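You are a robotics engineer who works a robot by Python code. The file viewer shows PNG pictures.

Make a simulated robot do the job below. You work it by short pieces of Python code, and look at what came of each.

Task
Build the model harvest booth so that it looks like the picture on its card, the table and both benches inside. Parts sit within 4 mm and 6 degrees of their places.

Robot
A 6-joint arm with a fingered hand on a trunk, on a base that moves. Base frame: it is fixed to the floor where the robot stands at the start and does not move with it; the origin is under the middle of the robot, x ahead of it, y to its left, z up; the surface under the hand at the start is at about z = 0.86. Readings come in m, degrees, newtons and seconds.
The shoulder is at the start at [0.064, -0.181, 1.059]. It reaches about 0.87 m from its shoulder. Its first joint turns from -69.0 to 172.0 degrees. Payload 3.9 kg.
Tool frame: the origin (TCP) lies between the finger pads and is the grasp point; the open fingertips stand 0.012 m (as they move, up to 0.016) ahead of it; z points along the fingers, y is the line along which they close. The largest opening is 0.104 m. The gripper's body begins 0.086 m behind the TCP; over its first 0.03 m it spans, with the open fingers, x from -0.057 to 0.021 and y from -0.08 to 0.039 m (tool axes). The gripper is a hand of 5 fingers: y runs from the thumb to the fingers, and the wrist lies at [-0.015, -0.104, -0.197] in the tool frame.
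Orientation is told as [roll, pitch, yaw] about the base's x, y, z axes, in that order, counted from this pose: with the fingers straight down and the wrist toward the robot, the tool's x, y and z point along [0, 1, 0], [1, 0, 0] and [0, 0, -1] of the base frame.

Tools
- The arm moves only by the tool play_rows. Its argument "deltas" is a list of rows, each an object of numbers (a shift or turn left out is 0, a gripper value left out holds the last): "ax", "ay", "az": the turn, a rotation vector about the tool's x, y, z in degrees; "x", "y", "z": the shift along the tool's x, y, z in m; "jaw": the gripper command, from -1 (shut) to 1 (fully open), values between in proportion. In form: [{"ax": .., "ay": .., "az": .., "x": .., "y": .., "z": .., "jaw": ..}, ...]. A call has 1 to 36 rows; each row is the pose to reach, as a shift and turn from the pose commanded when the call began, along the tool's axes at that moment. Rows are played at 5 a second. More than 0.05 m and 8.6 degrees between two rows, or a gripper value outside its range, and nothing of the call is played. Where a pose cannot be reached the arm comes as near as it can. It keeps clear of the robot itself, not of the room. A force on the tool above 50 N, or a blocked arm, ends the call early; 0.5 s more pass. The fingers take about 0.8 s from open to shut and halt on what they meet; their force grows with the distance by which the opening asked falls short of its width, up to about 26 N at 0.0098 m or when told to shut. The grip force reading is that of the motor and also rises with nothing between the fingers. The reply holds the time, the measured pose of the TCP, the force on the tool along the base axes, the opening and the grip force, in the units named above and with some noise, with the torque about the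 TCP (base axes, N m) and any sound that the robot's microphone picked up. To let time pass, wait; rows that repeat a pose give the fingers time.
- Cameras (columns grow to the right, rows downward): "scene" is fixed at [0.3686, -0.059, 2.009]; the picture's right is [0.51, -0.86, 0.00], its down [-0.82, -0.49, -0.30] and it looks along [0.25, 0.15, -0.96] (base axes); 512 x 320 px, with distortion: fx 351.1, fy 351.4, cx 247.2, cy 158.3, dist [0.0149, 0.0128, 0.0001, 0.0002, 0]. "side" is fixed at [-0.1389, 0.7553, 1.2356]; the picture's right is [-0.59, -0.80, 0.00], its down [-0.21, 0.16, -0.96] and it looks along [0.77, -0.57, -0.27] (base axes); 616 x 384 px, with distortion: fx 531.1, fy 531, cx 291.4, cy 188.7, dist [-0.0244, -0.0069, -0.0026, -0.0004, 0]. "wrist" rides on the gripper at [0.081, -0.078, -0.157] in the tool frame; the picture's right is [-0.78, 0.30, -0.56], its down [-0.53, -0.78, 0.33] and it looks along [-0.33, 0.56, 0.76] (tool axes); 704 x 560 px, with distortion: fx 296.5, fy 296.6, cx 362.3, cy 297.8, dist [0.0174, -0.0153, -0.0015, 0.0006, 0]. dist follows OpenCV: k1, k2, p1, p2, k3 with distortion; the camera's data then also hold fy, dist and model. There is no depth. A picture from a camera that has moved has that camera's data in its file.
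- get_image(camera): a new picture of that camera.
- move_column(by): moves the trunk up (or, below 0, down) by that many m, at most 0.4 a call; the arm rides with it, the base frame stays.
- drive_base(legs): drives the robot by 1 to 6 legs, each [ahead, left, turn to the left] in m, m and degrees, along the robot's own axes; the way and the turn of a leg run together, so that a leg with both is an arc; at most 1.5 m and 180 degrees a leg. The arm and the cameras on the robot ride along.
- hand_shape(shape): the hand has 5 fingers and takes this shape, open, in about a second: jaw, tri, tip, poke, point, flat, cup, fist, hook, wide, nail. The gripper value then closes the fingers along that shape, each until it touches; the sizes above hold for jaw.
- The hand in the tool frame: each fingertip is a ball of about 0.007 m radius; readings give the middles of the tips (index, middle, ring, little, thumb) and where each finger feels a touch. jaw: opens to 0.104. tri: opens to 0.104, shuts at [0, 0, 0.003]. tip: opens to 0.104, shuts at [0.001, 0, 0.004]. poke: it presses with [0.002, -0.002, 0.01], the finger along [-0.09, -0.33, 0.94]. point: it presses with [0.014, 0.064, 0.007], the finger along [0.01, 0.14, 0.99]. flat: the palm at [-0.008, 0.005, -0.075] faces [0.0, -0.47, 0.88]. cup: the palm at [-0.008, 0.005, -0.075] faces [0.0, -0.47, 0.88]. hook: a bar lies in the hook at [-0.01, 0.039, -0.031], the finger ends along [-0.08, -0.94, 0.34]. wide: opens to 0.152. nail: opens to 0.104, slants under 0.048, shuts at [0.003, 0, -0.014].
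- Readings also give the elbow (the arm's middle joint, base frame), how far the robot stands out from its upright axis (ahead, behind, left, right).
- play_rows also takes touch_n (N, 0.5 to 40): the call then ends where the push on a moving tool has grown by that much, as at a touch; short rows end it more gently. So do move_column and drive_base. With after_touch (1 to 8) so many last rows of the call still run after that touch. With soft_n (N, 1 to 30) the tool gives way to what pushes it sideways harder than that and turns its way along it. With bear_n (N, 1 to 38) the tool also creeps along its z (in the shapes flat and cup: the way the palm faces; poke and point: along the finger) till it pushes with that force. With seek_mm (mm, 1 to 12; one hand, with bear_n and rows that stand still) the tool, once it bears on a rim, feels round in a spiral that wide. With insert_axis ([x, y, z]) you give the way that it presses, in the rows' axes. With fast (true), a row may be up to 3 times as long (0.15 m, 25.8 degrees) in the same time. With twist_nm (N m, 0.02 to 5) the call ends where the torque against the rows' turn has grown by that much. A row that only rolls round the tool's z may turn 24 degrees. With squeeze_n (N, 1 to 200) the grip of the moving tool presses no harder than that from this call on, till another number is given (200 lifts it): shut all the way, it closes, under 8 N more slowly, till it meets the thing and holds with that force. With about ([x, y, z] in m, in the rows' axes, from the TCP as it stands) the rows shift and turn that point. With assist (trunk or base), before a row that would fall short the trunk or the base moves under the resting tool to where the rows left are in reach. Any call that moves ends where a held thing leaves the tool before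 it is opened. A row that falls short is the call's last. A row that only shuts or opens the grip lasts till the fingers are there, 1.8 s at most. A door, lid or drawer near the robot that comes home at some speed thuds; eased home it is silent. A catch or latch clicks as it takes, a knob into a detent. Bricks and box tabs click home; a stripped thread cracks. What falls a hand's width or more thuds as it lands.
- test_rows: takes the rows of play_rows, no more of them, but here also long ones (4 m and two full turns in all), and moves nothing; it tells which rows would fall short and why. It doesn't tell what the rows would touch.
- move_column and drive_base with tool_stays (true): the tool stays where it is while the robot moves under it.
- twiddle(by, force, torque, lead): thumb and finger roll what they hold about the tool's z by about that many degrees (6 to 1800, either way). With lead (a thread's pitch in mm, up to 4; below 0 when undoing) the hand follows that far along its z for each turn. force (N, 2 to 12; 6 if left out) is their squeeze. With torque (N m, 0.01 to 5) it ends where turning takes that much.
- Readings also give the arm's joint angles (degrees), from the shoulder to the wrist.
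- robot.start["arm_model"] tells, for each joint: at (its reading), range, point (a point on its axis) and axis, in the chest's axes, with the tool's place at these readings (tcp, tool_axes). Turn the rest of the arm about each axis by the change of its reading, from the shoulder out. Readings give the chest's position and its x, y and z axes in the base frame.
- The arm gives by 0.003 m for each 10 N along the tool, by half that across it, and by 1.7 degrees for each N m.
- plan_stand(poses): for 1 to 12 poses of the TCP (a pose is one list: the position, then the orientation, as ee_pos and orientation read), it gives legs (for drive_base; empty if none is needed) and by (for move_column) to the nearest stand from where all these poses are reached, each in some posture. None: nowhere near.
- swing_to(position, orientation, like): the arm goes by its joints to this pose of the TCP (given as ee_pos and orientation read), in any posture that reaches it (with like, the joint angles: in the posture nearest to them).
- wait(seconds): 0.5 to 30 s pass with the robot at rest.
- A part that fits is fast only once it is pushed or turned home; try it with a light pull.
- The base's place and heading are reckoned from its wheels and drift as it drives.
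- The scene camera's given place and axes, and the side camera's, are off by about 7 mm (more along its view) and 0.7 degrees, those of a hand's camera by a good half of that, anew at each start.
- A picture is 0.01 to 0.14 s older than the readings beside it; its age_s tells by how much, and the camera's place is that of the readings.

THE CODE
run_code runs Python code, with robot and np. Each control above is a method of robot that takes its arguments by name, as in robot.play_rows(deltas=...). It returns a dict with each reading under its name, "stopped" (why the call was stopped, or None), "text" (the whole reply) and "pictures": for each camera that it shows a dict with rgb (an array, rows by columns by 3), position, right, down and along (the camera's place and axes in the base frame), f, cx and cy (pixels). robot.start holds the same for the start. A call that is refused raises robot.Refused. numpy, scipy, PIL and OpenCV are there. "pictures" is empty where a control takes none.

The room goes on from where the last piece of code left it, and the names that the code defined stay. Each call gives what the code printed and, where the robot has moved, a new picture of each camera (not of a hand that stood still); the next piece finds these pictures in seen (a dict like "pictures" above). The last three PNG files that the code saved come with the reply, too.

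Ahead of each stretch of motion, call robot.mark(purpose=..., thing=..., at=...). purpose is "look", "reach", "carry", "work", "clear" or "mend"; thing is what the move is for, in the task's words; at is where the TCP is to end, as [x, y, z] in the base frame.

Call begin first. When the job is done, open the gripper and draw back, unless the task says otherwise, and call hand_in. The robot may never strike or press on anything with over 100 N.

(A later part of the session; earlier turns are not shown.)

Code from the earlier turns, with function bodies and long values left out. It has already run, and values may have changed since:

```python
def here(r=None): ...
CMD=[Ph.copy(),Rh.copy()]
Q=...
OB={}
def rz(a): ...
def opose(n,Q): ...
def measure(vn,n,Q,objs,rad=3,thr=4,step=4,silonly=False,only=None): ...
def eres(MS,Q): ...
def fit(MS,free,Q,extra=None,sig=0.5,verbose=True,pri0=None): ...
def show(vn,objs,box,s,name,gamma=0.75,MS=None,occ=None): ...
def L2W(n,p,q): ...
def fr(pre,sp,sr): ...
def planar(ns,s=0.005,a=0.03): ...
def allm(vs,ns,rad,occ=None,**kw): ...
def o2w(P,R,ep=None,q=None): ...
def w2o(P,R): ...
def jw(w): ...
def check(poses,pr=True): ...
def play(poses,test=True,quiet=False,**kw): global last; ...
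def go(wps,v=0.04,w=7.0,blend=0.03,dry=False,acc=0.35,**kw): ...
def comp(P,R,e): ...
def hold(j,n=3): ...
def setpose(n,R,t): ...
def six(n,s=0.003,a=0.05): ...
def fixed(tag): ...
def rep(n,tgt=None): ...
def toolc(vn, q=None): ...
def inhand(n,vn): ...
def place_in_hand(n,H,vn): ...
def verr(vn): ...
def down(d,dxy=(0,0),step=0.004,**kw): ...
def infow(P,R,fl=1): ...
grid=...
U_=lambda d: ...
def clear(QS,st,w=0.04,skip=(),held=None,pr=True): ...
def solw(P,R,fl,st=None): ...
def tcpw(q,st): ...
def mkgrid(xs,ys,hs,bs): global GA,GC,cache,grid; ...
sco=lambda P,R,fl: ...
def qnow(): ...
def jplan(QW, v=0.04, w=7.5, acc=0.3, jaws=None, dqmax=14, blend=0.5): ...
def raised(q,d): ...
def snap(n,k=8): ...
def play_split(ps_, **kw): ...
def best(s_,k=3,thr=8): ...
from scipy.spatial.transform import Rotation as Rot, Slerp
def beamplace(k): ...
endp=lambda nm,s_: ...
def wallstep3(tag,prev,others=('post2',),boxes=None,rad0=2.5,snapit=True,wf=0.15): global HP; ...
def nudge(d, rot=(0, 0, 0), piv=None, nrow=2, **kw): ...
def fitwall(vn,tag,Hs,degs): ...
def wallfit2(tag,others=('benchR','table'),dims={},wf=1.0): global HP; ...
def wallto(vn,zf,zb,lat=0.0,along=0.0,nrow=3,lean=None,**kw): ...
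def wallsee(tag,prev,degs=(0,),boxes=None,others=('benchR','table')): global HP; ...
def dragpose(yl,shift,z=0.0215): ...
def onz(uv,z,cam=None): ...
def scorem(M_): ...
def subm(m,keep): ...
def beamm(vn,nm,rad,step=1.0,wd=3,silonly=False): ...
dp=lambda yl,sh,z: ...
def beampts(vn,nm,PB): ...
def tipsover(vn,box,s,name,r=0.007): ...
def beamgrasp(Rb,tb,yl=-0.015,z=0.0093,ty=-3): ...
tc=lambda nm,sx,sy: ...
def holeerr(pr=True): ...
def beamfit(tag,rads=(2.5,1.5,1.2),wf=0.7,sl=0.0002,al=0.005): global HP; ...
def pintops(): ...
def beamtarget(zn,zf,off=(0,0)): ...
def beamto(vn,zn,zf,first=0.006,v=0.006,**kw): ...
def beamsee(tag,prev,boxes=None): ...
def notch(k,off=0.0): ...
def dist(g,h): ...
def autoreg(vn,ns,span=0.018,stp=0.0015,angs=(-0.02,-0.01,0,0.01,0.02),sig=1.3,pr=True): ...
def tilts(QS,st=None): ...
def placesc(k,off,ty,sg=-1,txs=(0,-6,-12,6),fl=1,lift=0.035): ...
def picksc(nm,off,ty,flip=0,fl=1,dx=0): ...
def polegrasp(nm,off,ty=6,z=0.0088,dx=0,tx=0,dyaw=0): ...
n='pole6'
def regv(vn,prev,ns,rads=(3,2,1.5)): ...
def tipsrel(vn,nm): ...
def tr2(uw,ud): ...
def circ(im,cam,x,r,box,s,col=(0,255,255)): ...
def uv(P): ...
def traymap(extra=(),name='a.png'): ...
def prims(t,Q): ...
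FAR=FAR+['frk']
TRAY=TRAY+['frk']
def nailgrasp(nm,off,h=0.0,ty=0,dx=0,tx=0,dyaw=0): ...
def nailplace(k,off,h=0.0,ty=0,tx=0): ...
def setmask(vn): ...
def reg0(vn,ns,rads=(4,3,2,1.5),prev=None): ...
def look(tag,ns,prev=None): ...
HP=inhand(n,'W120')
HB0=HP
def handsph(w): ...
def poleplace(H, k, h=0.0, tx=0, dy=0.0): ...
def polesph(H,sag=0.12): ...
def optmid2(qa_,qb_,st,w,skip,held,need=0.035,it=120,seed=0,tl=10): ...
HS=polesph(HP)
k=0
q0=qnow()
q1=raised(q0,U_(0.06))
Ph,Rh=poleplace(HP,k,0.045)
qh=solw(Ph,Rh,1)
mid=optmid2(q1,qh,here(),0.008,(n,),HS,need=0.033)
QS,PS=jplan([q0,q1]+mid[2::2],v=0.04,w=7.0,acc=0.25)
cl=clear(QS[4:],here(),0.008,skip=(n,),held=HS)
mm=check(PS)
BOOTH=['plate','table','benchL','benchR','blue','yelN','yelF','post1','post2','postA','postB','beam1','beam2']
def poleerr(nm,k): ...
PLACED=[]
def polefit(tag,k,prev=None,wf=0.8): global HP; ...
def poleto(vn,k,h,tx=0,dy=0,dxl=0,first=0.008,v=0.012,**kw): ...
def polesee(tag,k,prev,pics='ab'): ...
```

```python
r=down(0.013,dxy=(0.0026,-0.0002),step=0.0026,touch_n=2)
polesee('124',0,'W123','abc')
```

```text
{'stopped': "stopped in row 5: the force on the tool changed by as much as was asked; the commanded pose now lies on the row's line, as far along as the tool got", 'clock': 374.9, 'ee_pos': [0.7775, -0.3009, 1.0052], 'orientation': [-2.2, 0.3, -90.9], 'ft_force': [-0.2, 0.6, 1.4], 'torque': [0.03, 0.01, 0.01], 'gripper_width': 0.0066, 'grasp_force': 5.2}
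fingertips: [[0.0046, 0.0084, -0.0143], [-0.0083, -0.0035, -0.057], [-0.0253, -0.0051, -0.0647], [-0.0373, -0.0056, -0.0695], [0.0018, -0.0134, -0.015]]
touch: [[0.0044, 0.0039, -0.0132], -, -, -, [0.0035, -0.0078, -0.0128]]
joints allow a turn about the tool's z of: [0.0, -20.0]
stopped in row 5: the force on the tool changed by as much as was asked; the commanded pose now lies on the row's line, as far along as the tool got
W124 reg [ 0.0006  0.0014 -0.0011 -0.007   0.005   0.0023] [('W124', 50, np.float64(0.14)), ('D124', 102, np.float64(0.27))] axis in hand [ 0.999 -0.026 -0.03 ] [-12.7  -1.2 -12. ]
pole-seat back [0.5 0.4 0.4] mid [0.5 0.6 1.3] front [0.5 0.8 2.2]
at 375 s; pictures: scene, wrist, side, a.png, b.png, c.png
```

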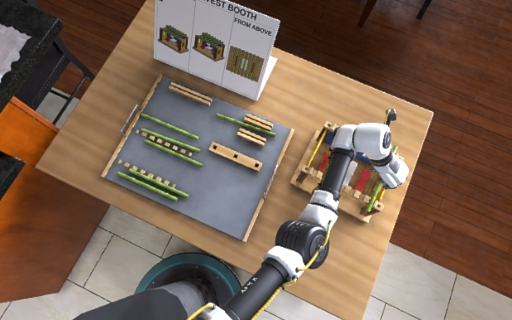

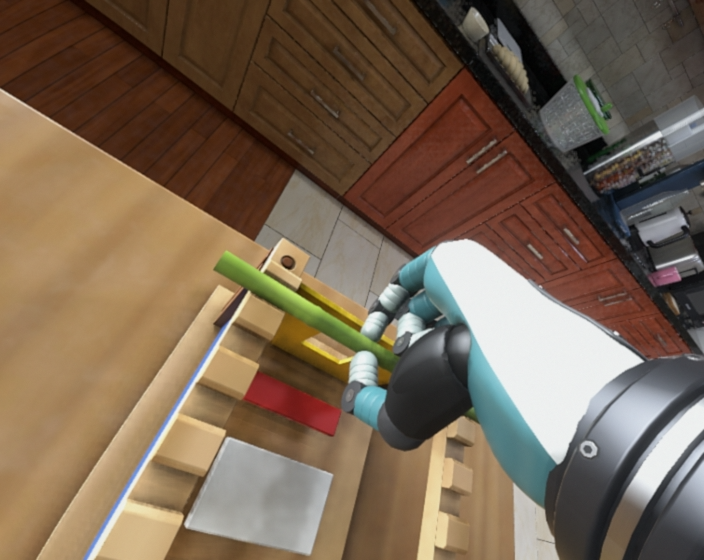

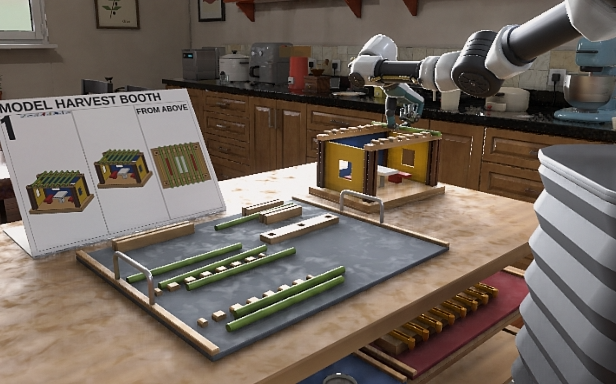

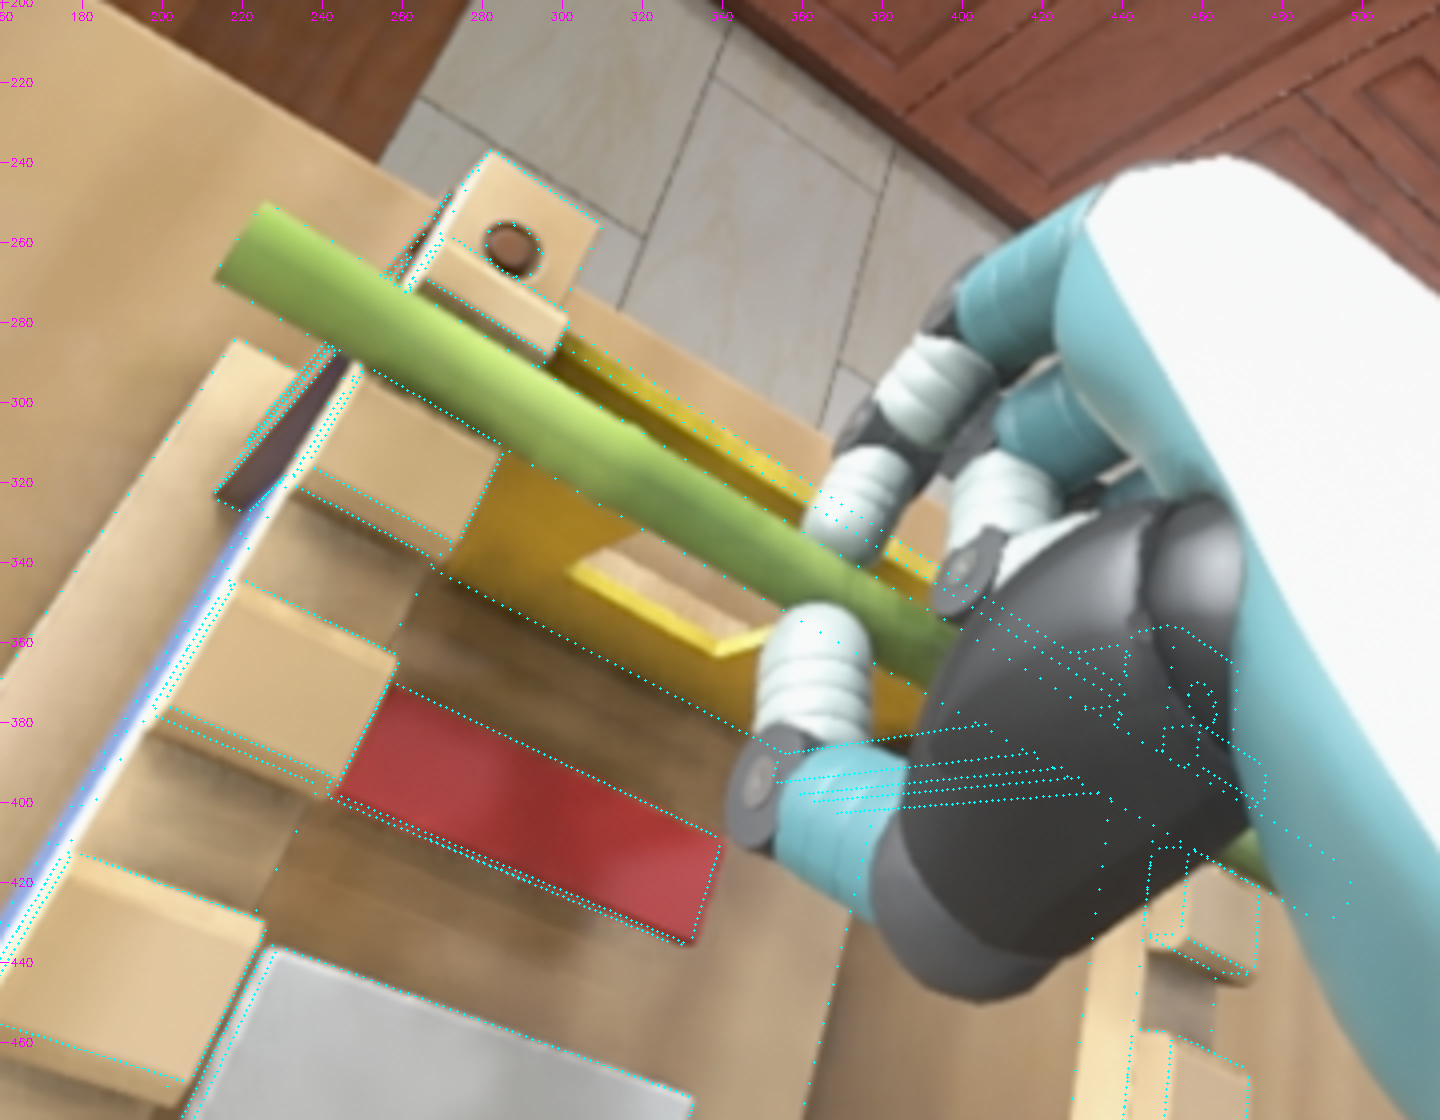

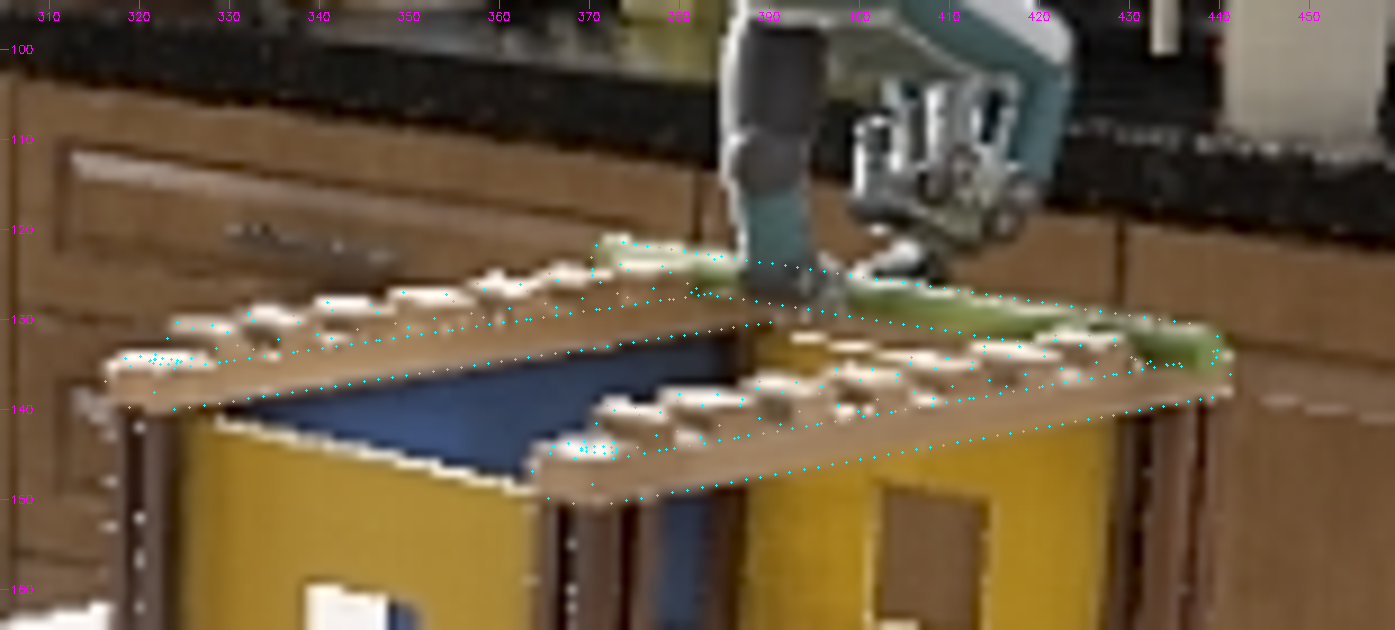

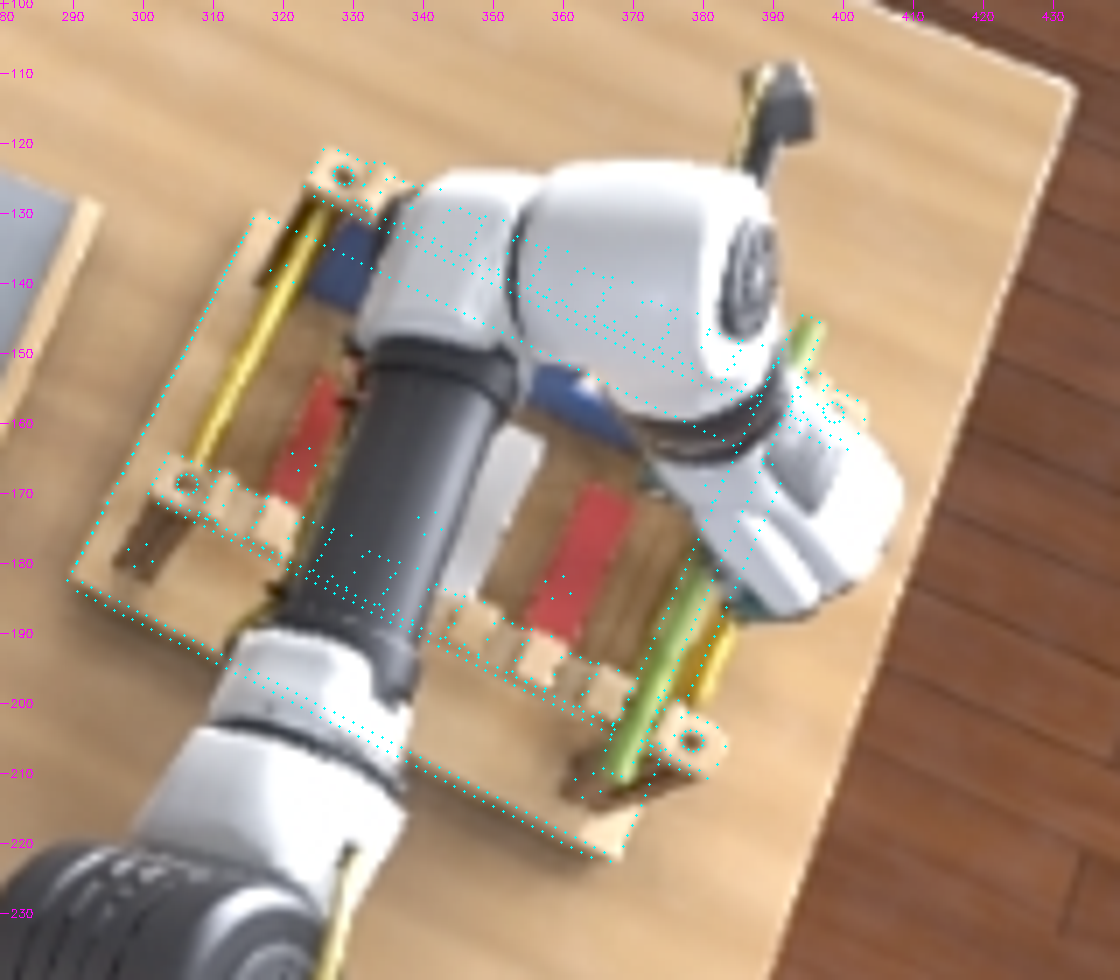

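```python
def seatpole(nm,k): setpose(nm,rz(Q['plate.a']-np.pi/2),notch(k))
seatpole('pole6',0); PLACED=['pole6']; FAR.remove('pole6'); TRAY.remove('pole6')
NP=np.array([0.003,0,-0.015])
n='pole7'
for off in (0.032,0.034,0.036,0.038):
    P,R=nailgrasp(n,off); q_=solw(P,R,1); cl=clear([q_],here(),0.020,skip=('tray','tabletop',n),pr=False); print(off,infow(P,R),{k:v[:2] for k,v in cl.items() if v[0]<0.03})
def Hnom(off,sag=0.0): 
    a=np.array([np.cos(sag),0,-np.sin(sag)]); return np.c_[[0,1,0],a,np.cross([0,1,0],a)],np.array([0.0035,-0.0015,-0.013])-a*off
for tx in (-10,-14,-18,-22):
    P,R=poleplace(Hnom(0.0),1,0,tx); q_=solw(P,R,1)
    print(tx,[{k:v[:2] for k,v in clear([q_],here(),w_,skip=('tray','tabletop',n),pr=False).items() if v[0]<0.012} for w_ in (0.008,0.019)])
mkgrid(np.arange(0,0.091,0.0075),np.arange(-0.03,0.301,0.015),np.arange(39,76,1.5),[0.25,0.28]); ok=(grid[:,0]>=-0.062)
def npick(nm,off,dx=0,dyaw=0):
    P,R=nailgrasp(nm,off,dx=dx,dyaw=dyaw); return np.where(ok,np.minimum(sco(P,R,1),sco(P+U_(0.05),R,1)),-99)
def nplace(k,off,tx=-16,sag=0.0):
    P,R=poleplace(Hnom(off,sag),k,0,tx); return np.where(ok,np.minimum(sco(P,R,1),sco(P+U_(0.035),R,1)),-99)
for off,sag in ((0.036,0.07),(0.036,0),(0.0,0),(-0.02,0)):
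    b=nplace(1,off,sag=sag); print(off,sag,best(b,2),best(np.minimum(b,npick('pole7',0.036)),2),infow(*poleplace(Hnom(off,sag),1,0,-16)))
```

```text
0.032 q [ 35.  18.   0.  51.  -5. -55.  34.] m 31 slack 0.038 elbow [0.38 0.03 1.08] {'thumb': (0.005, 'rackYN'), 'fing': (0.014, 'rackYF'), 'mid': (-0.001, 'rackYF'), 'ring': (0.003, 'rackYF')}
0.034 q [ 35.  18.   0.  50.  -5. -55.  35.] m 30 slack 0.037 elbow [0.38 0.03 1.08] {'thumb': (0.007, 'rackYN'), 'fing': (0.016, 'rackYF'), 'mid': (0.001, 'rackYF'), 'ring': (0.003, 'rackYF')}
0.036 q [ 35.  18.   0.  50.  -6. -55.  35.] m 30 slack 0.037 elbow [0.38 0.03 1.08] {'thumb': (0.009, 'rackYN'), 'fing': (0.018, 'rackYF'), 'mid': (0.002, 'rackYF'), 'ring': (0.003, 'rackYF')}
0.038 q [ 36.  18.   0.  50.  -6. -55.  35.] m 30 slack 0.036 elbow [0.38 0.03 1.08] {'thumb': (0.011, 'rackYN'), 'fing': (0.02, 'rackYF'), 'mid': (0.004, 'rackYF'), 'ring': (0.003, 'rackYF')}
-10 [{'fing': (-0.002, 'pole6'), 'mid': (0.01, 'pole6')}, {'fing': (-0.001, 'pole6'), 'mid': (0.01, 'pole6')}]
-14 [{'fing': (-0.0, 'pole6')}, {'fing': (-0.0, 'pole6')}]
-18 [{'fing': (0.002, 'pole6')}, {'fing': (0.0, 'pole6')}]
-22 [{'fing': (0.003, 'pole6')}, {'fing': (0.001, 'pole6')}]
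0.036 0.07 ([([0.038, 0.015, 64.5, 0.28], 11.7), ([0.029, 0.03, 63.0, 0.25], 11.0)], 49) ([([0.038, 0.015, 64.5, 0.28], 11.7), ([0.029, 0.03, 63.0, 0.25], 11.0)], 49) None
0.036 0 ([([0.036, 0.03, 61.5, 0.28], 14.2), ([0.027, 0.045, 60.0, 0.25], 13.2)], 161) ([([0.036, 0.03, 61.5, 0.28], 14.2), ([0.027, 0.045, 60.0, 0.25], 13.2)], 151) None
0.0 0 ([([0.029, 0.105, 54.0, 0.28], 16.0), ([0.023, 0.09, 55.5, 0.28], 15.6)], 628) ([([0.029, 0.105, 54.0, 0.28], 16.0), ([0.023, 0.09, 55.5, 0.28], 15.6)], 338) q [  24.   53.    0.   50.   -4. -101.  102.] m 13 slack 0.036 elbow [ 0.44 -0.15  1.15]
-0.02 0 ([([0.026, 0.135, 49.5, 0.28], 17.2), ([0.018, 0.15, 48.0, 0.25], 16.7)], 1007) ([([0.026, 0.135, 49.5, 0.28], 17.2), ([0.018, 0.15, 48.0, 0.25], 16.7)], 421) q [  13.   57.    0.   61.    5. -106.  107.] m 8 slack 0.060 elbow [ 0.42 -0.19  1.15]
at 375 s; pictures: none, as the robot has not moved
```

```python
mb=grid[:,3]==0.25
a7=npick('pole7',0.0365); b36=nplace(1,0.0365,-18); b0=nplace(1,0.0,-18); b18=nplace(1,0.018,-18)
s_=np.where(mb,np.minimum(a7,b36),-99)
for j in np.argsort(-s_)[:8]: print(grid[j].round(3),round(a7[j]),round(b36[j],1),round(b18[j],1),round(b0[j],1))
jobs=[('pole5',0,0.012,0,0.0),('pole3',-0.012,0,0,-0.012),('pole3',-0.08,0,0,-0.0),('pole4',-0.1,0,0,0),('pole2',-0.096,0,0,0),('pole2',-0.19,0,0,0),('pole1',-0.006,0,0,-0.006)]
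for nm,off,dx,dyw,po in jobs:
    a=np.where(mb,npick(nm,off,dx,dyw),-99); print(nm,off,best(a,1))
    for k_ in range(2,7): print('      ',k_,best(np.minimum(a,nplace(k_,po,-18)),1))
```

```text
[ 0.033  0.06  58.5    0.25 ] 33 13.3 -99.0 -99.0
[ 0.017  0.    64.5    0.25 ] 22 12.2 -99.0 -99.0
[ 0.035  0.045 57.     0.25 ] 29 12.1 9.5 -99.0
[ 0.035  0.045 58.5    0.25 ] 31 12.0 -99.0 -99.0
[ 0.027  0.045 60.     0.25 ] 30 12.0 -99.0 -99.0
[ 0.023  0.015 63.     0.25 ] 26 12.0 -99.0 -99.0
[ 0.029  0.03  60.     0.25 ] 27 11.8 -99.0 -99.0
[ 0.023  0.015 61.5    0.25 ] 23 11.6 -99.0 -99.0
pole5 0 ([([-0.062, 0.195, 70.5, 0.25], 42.1)], 4222)
       2 ([([0.025, 0.15, 51.0, 0.25], 14.7)], 156)
       3 ([([0.022, 0.18, 52.5, 0.25], 15.2)], 192)
       4 ([([0.019, 0.21, 52.5, 0.25], 15.4)], 232)
       5 ([([0.018, 0.225, 52.5, 0.25], 14.7)], 249)
       6 ([([0.015, 0.255, 54.0, 0.25], 14.6)], 227)
pole3 -0.012 ([([-0.062, 0.195, 66.0, 0.25], 36.0)], 4653)
       2 ([([-0.014, 0.09, 58.5, 0.25], 14.0)], 179)
       3 ([([-0.005, 0.15, 55.5, 0.25], 13.8)], 211)
       4 ([([-0.006, 0.165, 55.5, 0.25], 13.7)], 230)
       5 ([([0.015, 0.255, 51.0, 0.25], 15.7)], 249)
       6 ([([0.012, 0.285, 51.0, 0.25], 15.3)], 266)
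pole3 -0.08 ([([-0.058, 0.24, 54.0, 0.25], 35.9)], 4554)
       2 ([([0.007, 0.105, 55.5, 0.25], 13.6)], 201)
       3 ([([0.022, 0.18, 52.5, 0.25], 15.2)], 207)
       4 ([([0.019, 0.21, 52.5, 0.25], 15.4)], 229)
       5 ([([0.018, 0.225, 52.5, 0.25], 14.7)], 231)
       6 ([([0.015, 0.255, 54.0, 0.25], 14.6)], 206)
pole4 -0.1 ([([-0.057, 0.06, 72.0, 0.25], 39.2)], 5288)
       2 ([([0.025, 0.15, 51.0, 0.25], 15.4)], 266)
       3 ([([0.022, 0.18, 52.5, 0.25], 15.2)], 254)
       4 ([([0.019, 0.21, 52.5, 0.25], 15.4)], 265)
       5 ([([0.018, 0.225, 52.5, 0.25], 14.7)], 256)
       6 ([([0.015, 0.255, 54.0, 0.25], 14.6)], 224)
pole2 -0.096 ([([-0.057, 0.06, 72.0, 0.25], 22.8)], 1703)
       2 ([([-0.033, -0.03, 70.5, 0.25], 10.0)], 3)
       3 ([([-0.03, 0.015, 69.0, 0.25], 9.8)], 21)
       4 ([([-0.017, 0.12, 63.0, 0.25], 10.6)], 49)
       5 ([([-0.012, 0.15, 61.5, 0.25], 12.2)], 91)
       6 ([([-0.015, 0.18, 61.5, 0.25], 11.8)], 114)
pole2 -0.19 ([([-0.062, 0.195, 40.5, 0.25], 22.7)], 1623)
       2 ([([-0.012, 0.06, 61.5, 0.25], 13.1)], 105)
       3 ([([0.005, 0.12, 54.0, 0.25], 11.9)], 135)
       4 ([([0.004, 0.135, 54.0, 0.25], 10.9)], 113)
       5 ([([0.01, 0.15, 51.0, 0.25], 10.7)], 58)
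       6 ([([0.016, 0.165, 48.0, 0.25], 10.5)], 36)
pole1 -0.006 ([([-0.06, 0.18, 73.5, 0.25], 18.4)], 524)
       2 ([([-0.042, -0.015, 70.5, 0.25], 6.4)], 0)
       3 ([([-0.042, -0.015, 72.0, 0.25], 7.6)], 0)
       4 ([([-0.041, -0.03, 75.0, 0.25], 8.2)], 2)
       5 ([([-0.046, 0.03, 73.5, 0.25], 8.2)], 2)
       6 ([([-0.048, 0.045, 75.0, 0.25], 8.7)], 1)
at 375 s; pictures: none, as the robot has not moved
```

```python
def leave(Pg,Rg,hov=0.02,w0=0.021,w1=0.020,up=0.04,st=None,need=0.025,via=0.04):
    # plan: rise from the roof, swing to above the next grasp, come down to hov
    q0=qnow(); q1=raised(q0,U_(up)); qv=solw(Pg+U_(hov+via),Rg,1,st); qh=solw(Pg+U_(hov),Rg,1,st)
    mid=optmid2(q1,qv,here(),w0,(),None,need=need,tl=25)
    W=[q0,q1]+mid[2::2]+([qh] if via else [])
    QS,PS=jplan(W,v=0.045,w=7.5,acc=0.3,jaws=[jw(w0)]*(len(W)-3)+[jw(w1)]*3)
    cl=clear(QS[3:-3],here(),w0); mm=check(PS); print(tilts(QS)); return QS,PS,cl,mm
e=verr('W121') if False else (np.array([0.0012,0.0008,-0.0012]),np.eye(3))
Pg,Rg=nailgrasp(n,0.037); Pc,Rc=comp(Pg,Rg,e)
QS,PS,cl,mm=leave(Pc,Rc,hov=0.024)
print(np.array([tcpw(q,here())[0] for q in QS]).round(3))
```

```text
mid [ 42.  43.   0.  55.   4. -96.  19.] [ 0.556  0.027  8.837 22.365 17.129]
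  clear {'fing': (0.024, 'beam1', 9), 'mid': (0.034, 'beam1', 10)}
rows 23 margin 15 slack 0.013 elbow z 1.081 max dq 6 err 0.0000 end q [ 34.  18.   0.  56.  -5. -60.  34.]
[ 2.  3.  6. 10. 13. 16. 19. 21. 23. 25. 27. 28. 28. 28. 27. 24. 21. 17. 12.  6.  1.  0.  0.]
[[ 0.785 -0.285  1.018]
 [ 0.785 -0.281  1.04 ]
 [ 0.785 -0.266  1.044]
 [ 0.785 -0.251  1.044]
 [ 0.785 -0.236  1.045]
 [ 0.784 -0.221  1.046]
 [ 0.784 -0.206  1.047]
 [ 0.784 -0.19   1.047]
 [ 0.784 -0.174  1.047]
 [ 0.785 -0.157  1.047]
 [ 0.786 -0.139  1.046]
 [ 0.788 -0.118  1.043]
 [ 0.79  -0.094  1.039]
 [ 0.793 -0.067  1.033]
 [ 0.795 -0.03   1.022]
 [ 0.796  0.011  1.007]
 [ 0.795  0.051  0.991]
 [ 0.79   0.091  0.975]
 [ 0.783  0.13   0.958]
 [ 0.773  0.168  0.941]
 [ 0.763  0.201  0.923]
 [ 0.76   0.207  0.898]
 [ 0.76   0.207  0.886]]
at 375 s; pictures: none, as the robot has not moved
```

```python
def leave(Pg,Rg,hov=0.02,w0=0.021,w1=0.020,up=0.04,st=None,need=0.028,via=0.04,tl=10):
    q0=qnow(); q1=raised(q0,U_(up)); qv=solw(Pg+U_(hov+via),Rg,1,st); qh=solw(Pg+U_(hov),Rg,1,st)
    mid=optmid2(q1,qv,here(),w0,(),None,need=need,tl=tl)
    W=[q0,q1]+mid[2::2]+([qh] if via else [])
    QS,PS=jplan(W,v=0.045,w=7.5,acc=0.3,jaws=[jw(w0)]*len(W))
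    cl=clear(QS[3:-3],here(),w0); mm=check(PS); print(tilts(QS)); return QS,PS,cl,mm
def release(PS,w0,dy=0.0):
    p0,R_=o2w(*CMD); s=rz(Q['plate.a'])[:,1]*dy
    return play_split([(*w2o(p0+s*0.5,R_),jw(w0)),(*w2o(p0+s,R_),jw(w0)),(*w2o(p0+s+U_(0.006),R_),jw(w0))]+PS)
QS,PS,cl,mm=leave(Pc,Rc,hov=0.024)
assert mm[0]>7 and min(v[0] for v in cl.values())>0.018
robot.mark(purpose="clear",thing="first roof pole",at=[float(x) for x in CMD[0]+U_(0.04)])
r=play(hold(jw(0.021),1))
print(r['gripper_width'],r.get('touch'))
```

```text
mid [ 34.  48.   0.  68.  25. -94.  29.] [ 0.565  0.029 12.545  8.734 18.263]
  clear {'fing': (0.024, 'beam1', 8), 'mid': (0.033, 'beam1', 9)}
rows 22 margin 16 slack 0.013 elbow z 1.081 max dq 7 err 0.0000 end q [ 34.  18.   0.  56.  -5. -60.  34.]
[ 2.  3.  6.  8. 11. 13. 15. 17. 18. 19. 19. 20. 19. 18. 16. 14. 10.  7.  3.  0.  0.  0.]
{'stopped': None, 'clock': 376.3, 'ee_pos': [0.7782, -0.3024, 1.0049], 'orientation': [-2.2, 0.3, -90.9], 'ft_force': [-0.3, 0.3, 0.8], 'torque': [0.01, 0.05, -0.01], 'gripper_width': 0.0226, 'grasp_force': 0.0}
mean force: [0.15, 0.15, 0.53]
fingertips: [[0.0014, 0.0173, -0.0145], [-0.0084, -0.0033, -0.0474], [-0.0258, -0.0069, -0.0561], [-0.0373, -0.0069, -0.0644], [0.0015, -0.019, -0.0152]]
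joints allow a turn about the tool's z of: [0.0, -20.0]
0.0226 None
at 376 s; pictures: scene, wrist, side
```

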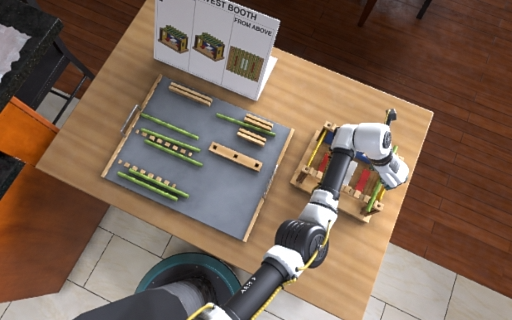

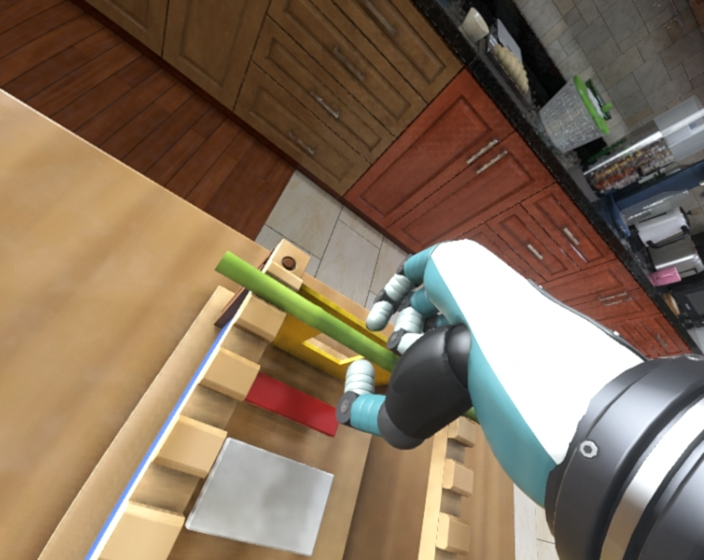

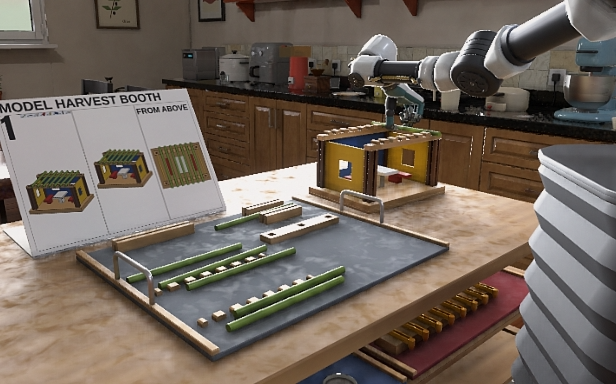

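```python
robot.mark(purpose="reach",thing="second roof pole",at=[float(x) for x in w2o(Pc,Rc)[0]])
r=play_split([(*w2o(o2w(*CMD)[0]+U_(0.005),o2w(*CMD)[1]),None)]+PS)
look('125',FAR); 
for rad in (2,1.5): fit(allm(['W125'],[n],rad,step=1.5),planar([n],0.002,0.02),Q,verbose=False)
rep(n); tipsrel('W125',n)
show('W125',FAR,(120,180,520,520),3,'a.png')
show('S125',['pole6','beam1','beam2'],(280,100,440,240),7,'c.png')
```

```text
{'stopped': None, 'clock': 382.1, 'ee_pos': [0.7626, 0.1909, 0.8844], 'orientation': [0.0, 0.2, 9.2], 'ft_force': [0.0, -0.2, 0.6], 'torque': [-0.02, 0.01, 0.0], 'gripper_width': 0.0218, 'grasp_force': 0.0}
fingertips: [[0.0014, 0.0173, -0.0145], [-0.0083, -0.0038, -0.0464], [-0.0255, -0.0069, -0.0545], [-0.037, -0.0081, -0.0618], [0.0015, -0.019, -0.0152]]
joints allow a turn about the tool's z of: [50.0, -60.0]
W125 reg [ 0.      0.0014 -0.002   0.0002 -0.0003 -0.0008] 484 0.24
pole7 [0.7666 0.1746 0.8736] [0.   0.   9.58]
[[17.8, 36.6, 31.0], [-3.1, 26.6, 63.0], [-18.5, 36.2, 31.8]]
at 382 s; pictures: scene, wrist, side, a.png, c.png
```

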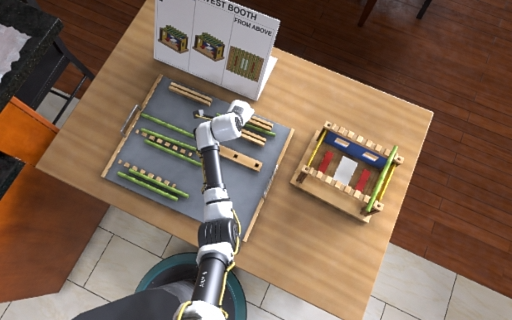

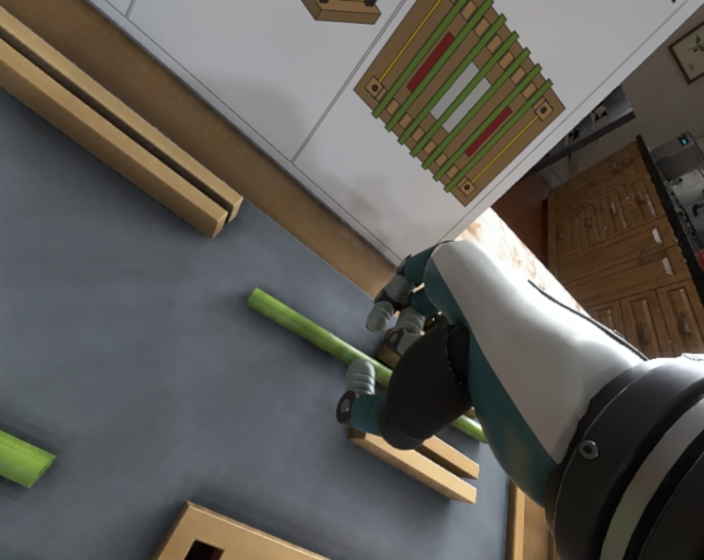

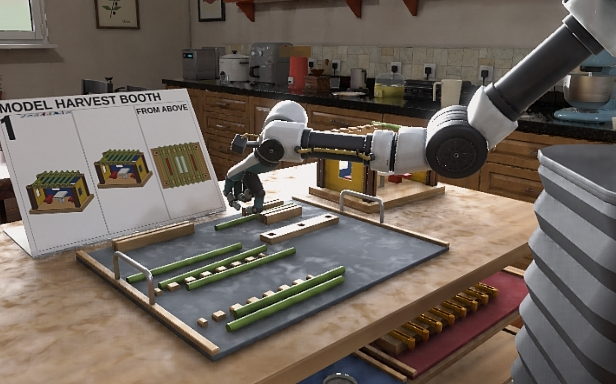

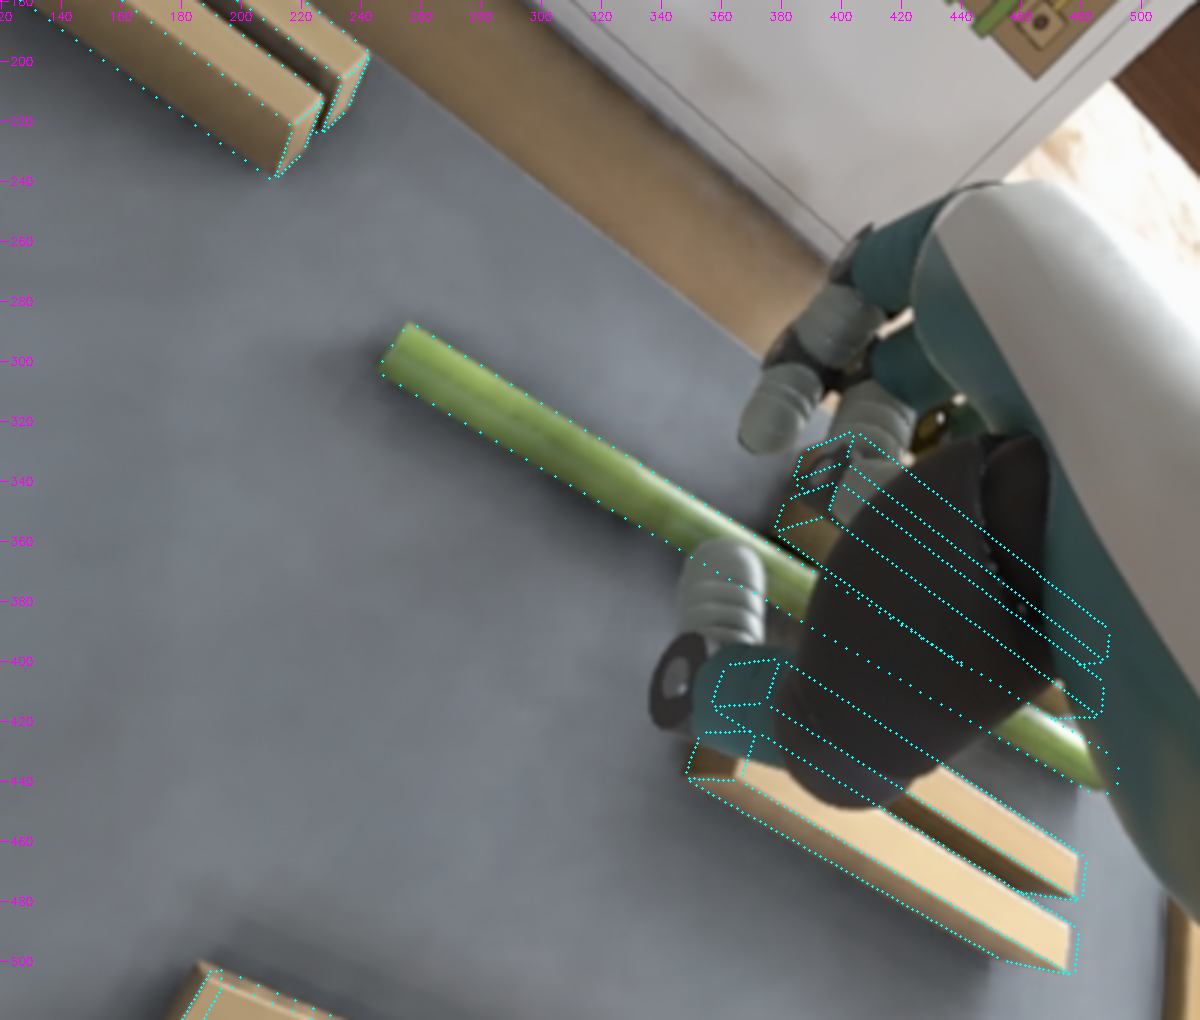

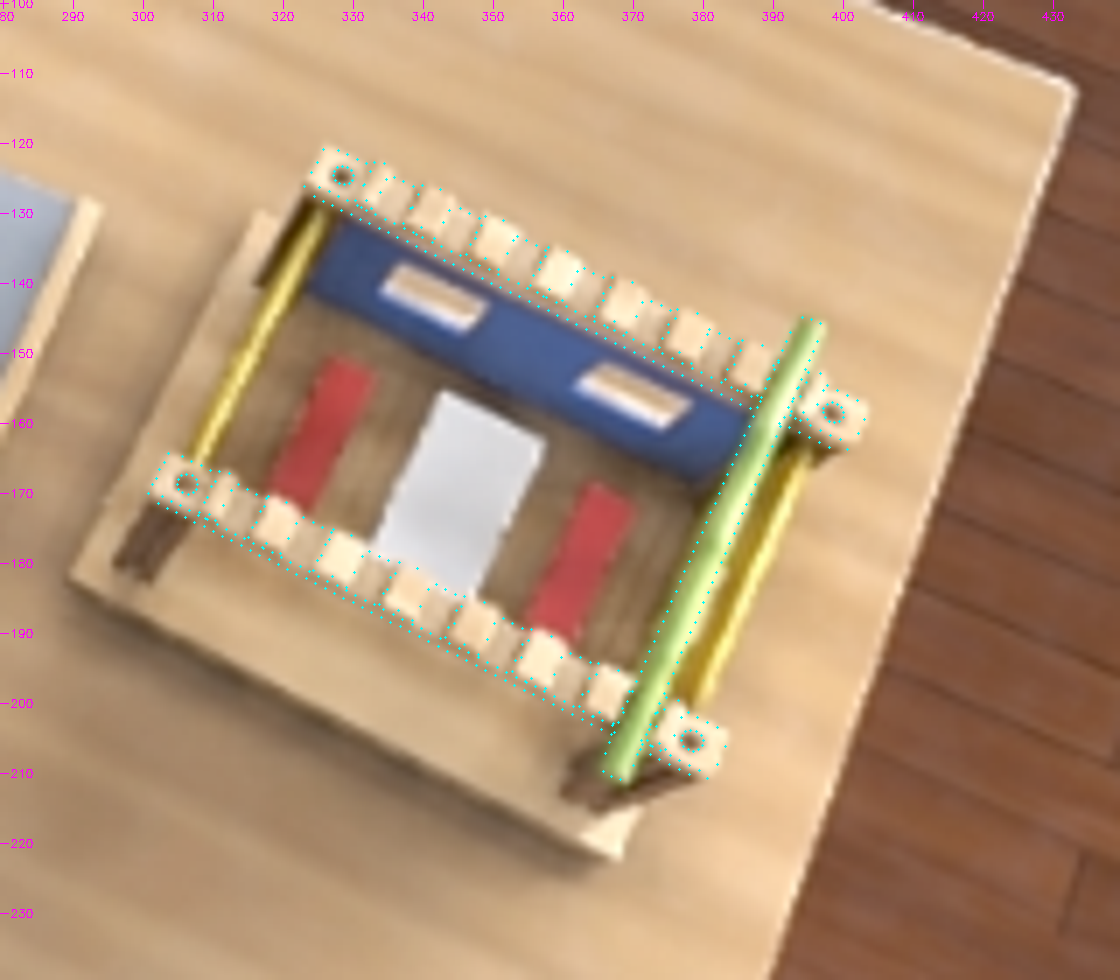

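```python
p0,R_=o2w(*CMD); d_=R_[:,0]*0.001+R_[:,1]*0.0005
r=down(0.0255,dxy=d_[:2],step=0.0037,touch_n=2.5)
```

```text
{'stopped': None, 'clock': 383.8, 'ee_pos': [0.7643, 0.1922, 0.8618], 'orientation': [0.0, 0.2, 9.2], 'ft_force': [0.4, 1.4, -0.2], 'torque': [0.0, 0.01, -0.01], 'gripper_width': 0.0217, 'grasp_force': 0.0}
fingertips: [[0.0014, 0.0173, -0.0145], [-0.0083, -0.0038, -0.0464], [-0.0255, -0.0069, -0.0545], [-0.037, -0.0081, -0.0618], [0.0015, -0.019, -0.0152]]
joints allow a turn about the tool's z of: [40.0, -60.0]
at 384 s; pictures: scene, wrist, side
```

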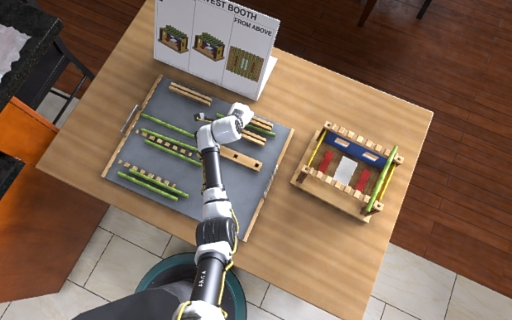

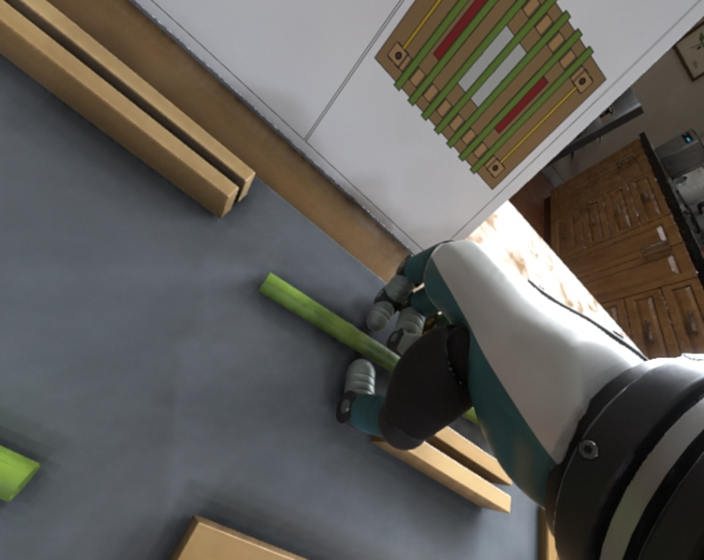

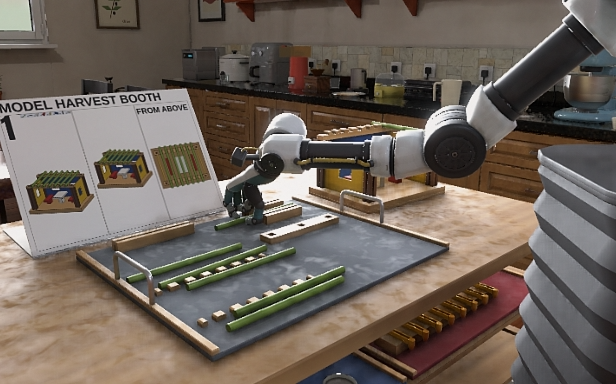

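```python
def pinch(nrow=3):
    r=play(hold(None,nrow),bear_n=3,quiet=True); print(r['ee_pos'],r.get('mean force'),r.get('touch'))
    t=r.get('touch') or [None]*5
    if any(t[i] is not None for i in (1,2,3)) or (t[0] is None and t[4] is None): print('check the touches first'); return r
    if any(t[i] is not None and t[i][2]<-0.0095 for i in (0,4)): print('a tip stands on something'); return r
    return play(hold(-1,2),squeeze_n=5,bear_n=3)
r=pinch()
def gripsee(tag,ns,prev):
    global HP,HB0,HS
    look(tag,[x for x in ns if x!=n],prev)
    for rad in (4,3,1.5): fit(allm(['W'+tag],[n],rad,step=1.5),planar([n],0.003,0.03),Q,verbose=False)
    rep(n); tipsrel('W'+tag,n); HP=inhand(n,'W'+tag); HB0=HP; HS=polesph(HP); print(HP[0][:,1].round(3),(HP[1]*1000).round(1))
gripsee('126',FAR,'W125')
show('W126',FAR,(190,220,520,500),4,'a.png')
```

```text
[0.7658, 0.191, 0.8611] [-0.46, -0.04, 2.84] [[0.0062, 0.013, -0.0064], None, [-0.0303, 0.0261, -0.0273], None, [0.0019, -0.0194, -0.0065]]
check the touches first
W126 reg [ 0.0013  0.0009 -0.0008 -0.0014 -0.0017 -0.0005] 332 0.45
pole7 [0.7666 0.1745 0.8736] [0.  0.  9.5]
[[19.5, 39.0, 5.8], [-1.6, 27.5, 38.3], [-16.5, 38.2, 7.2]]
[1.    0.012 0.001] [-35.9  -2.6 -13.9]
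at 385 s; pictures: scene, wrist, side, a.png
```

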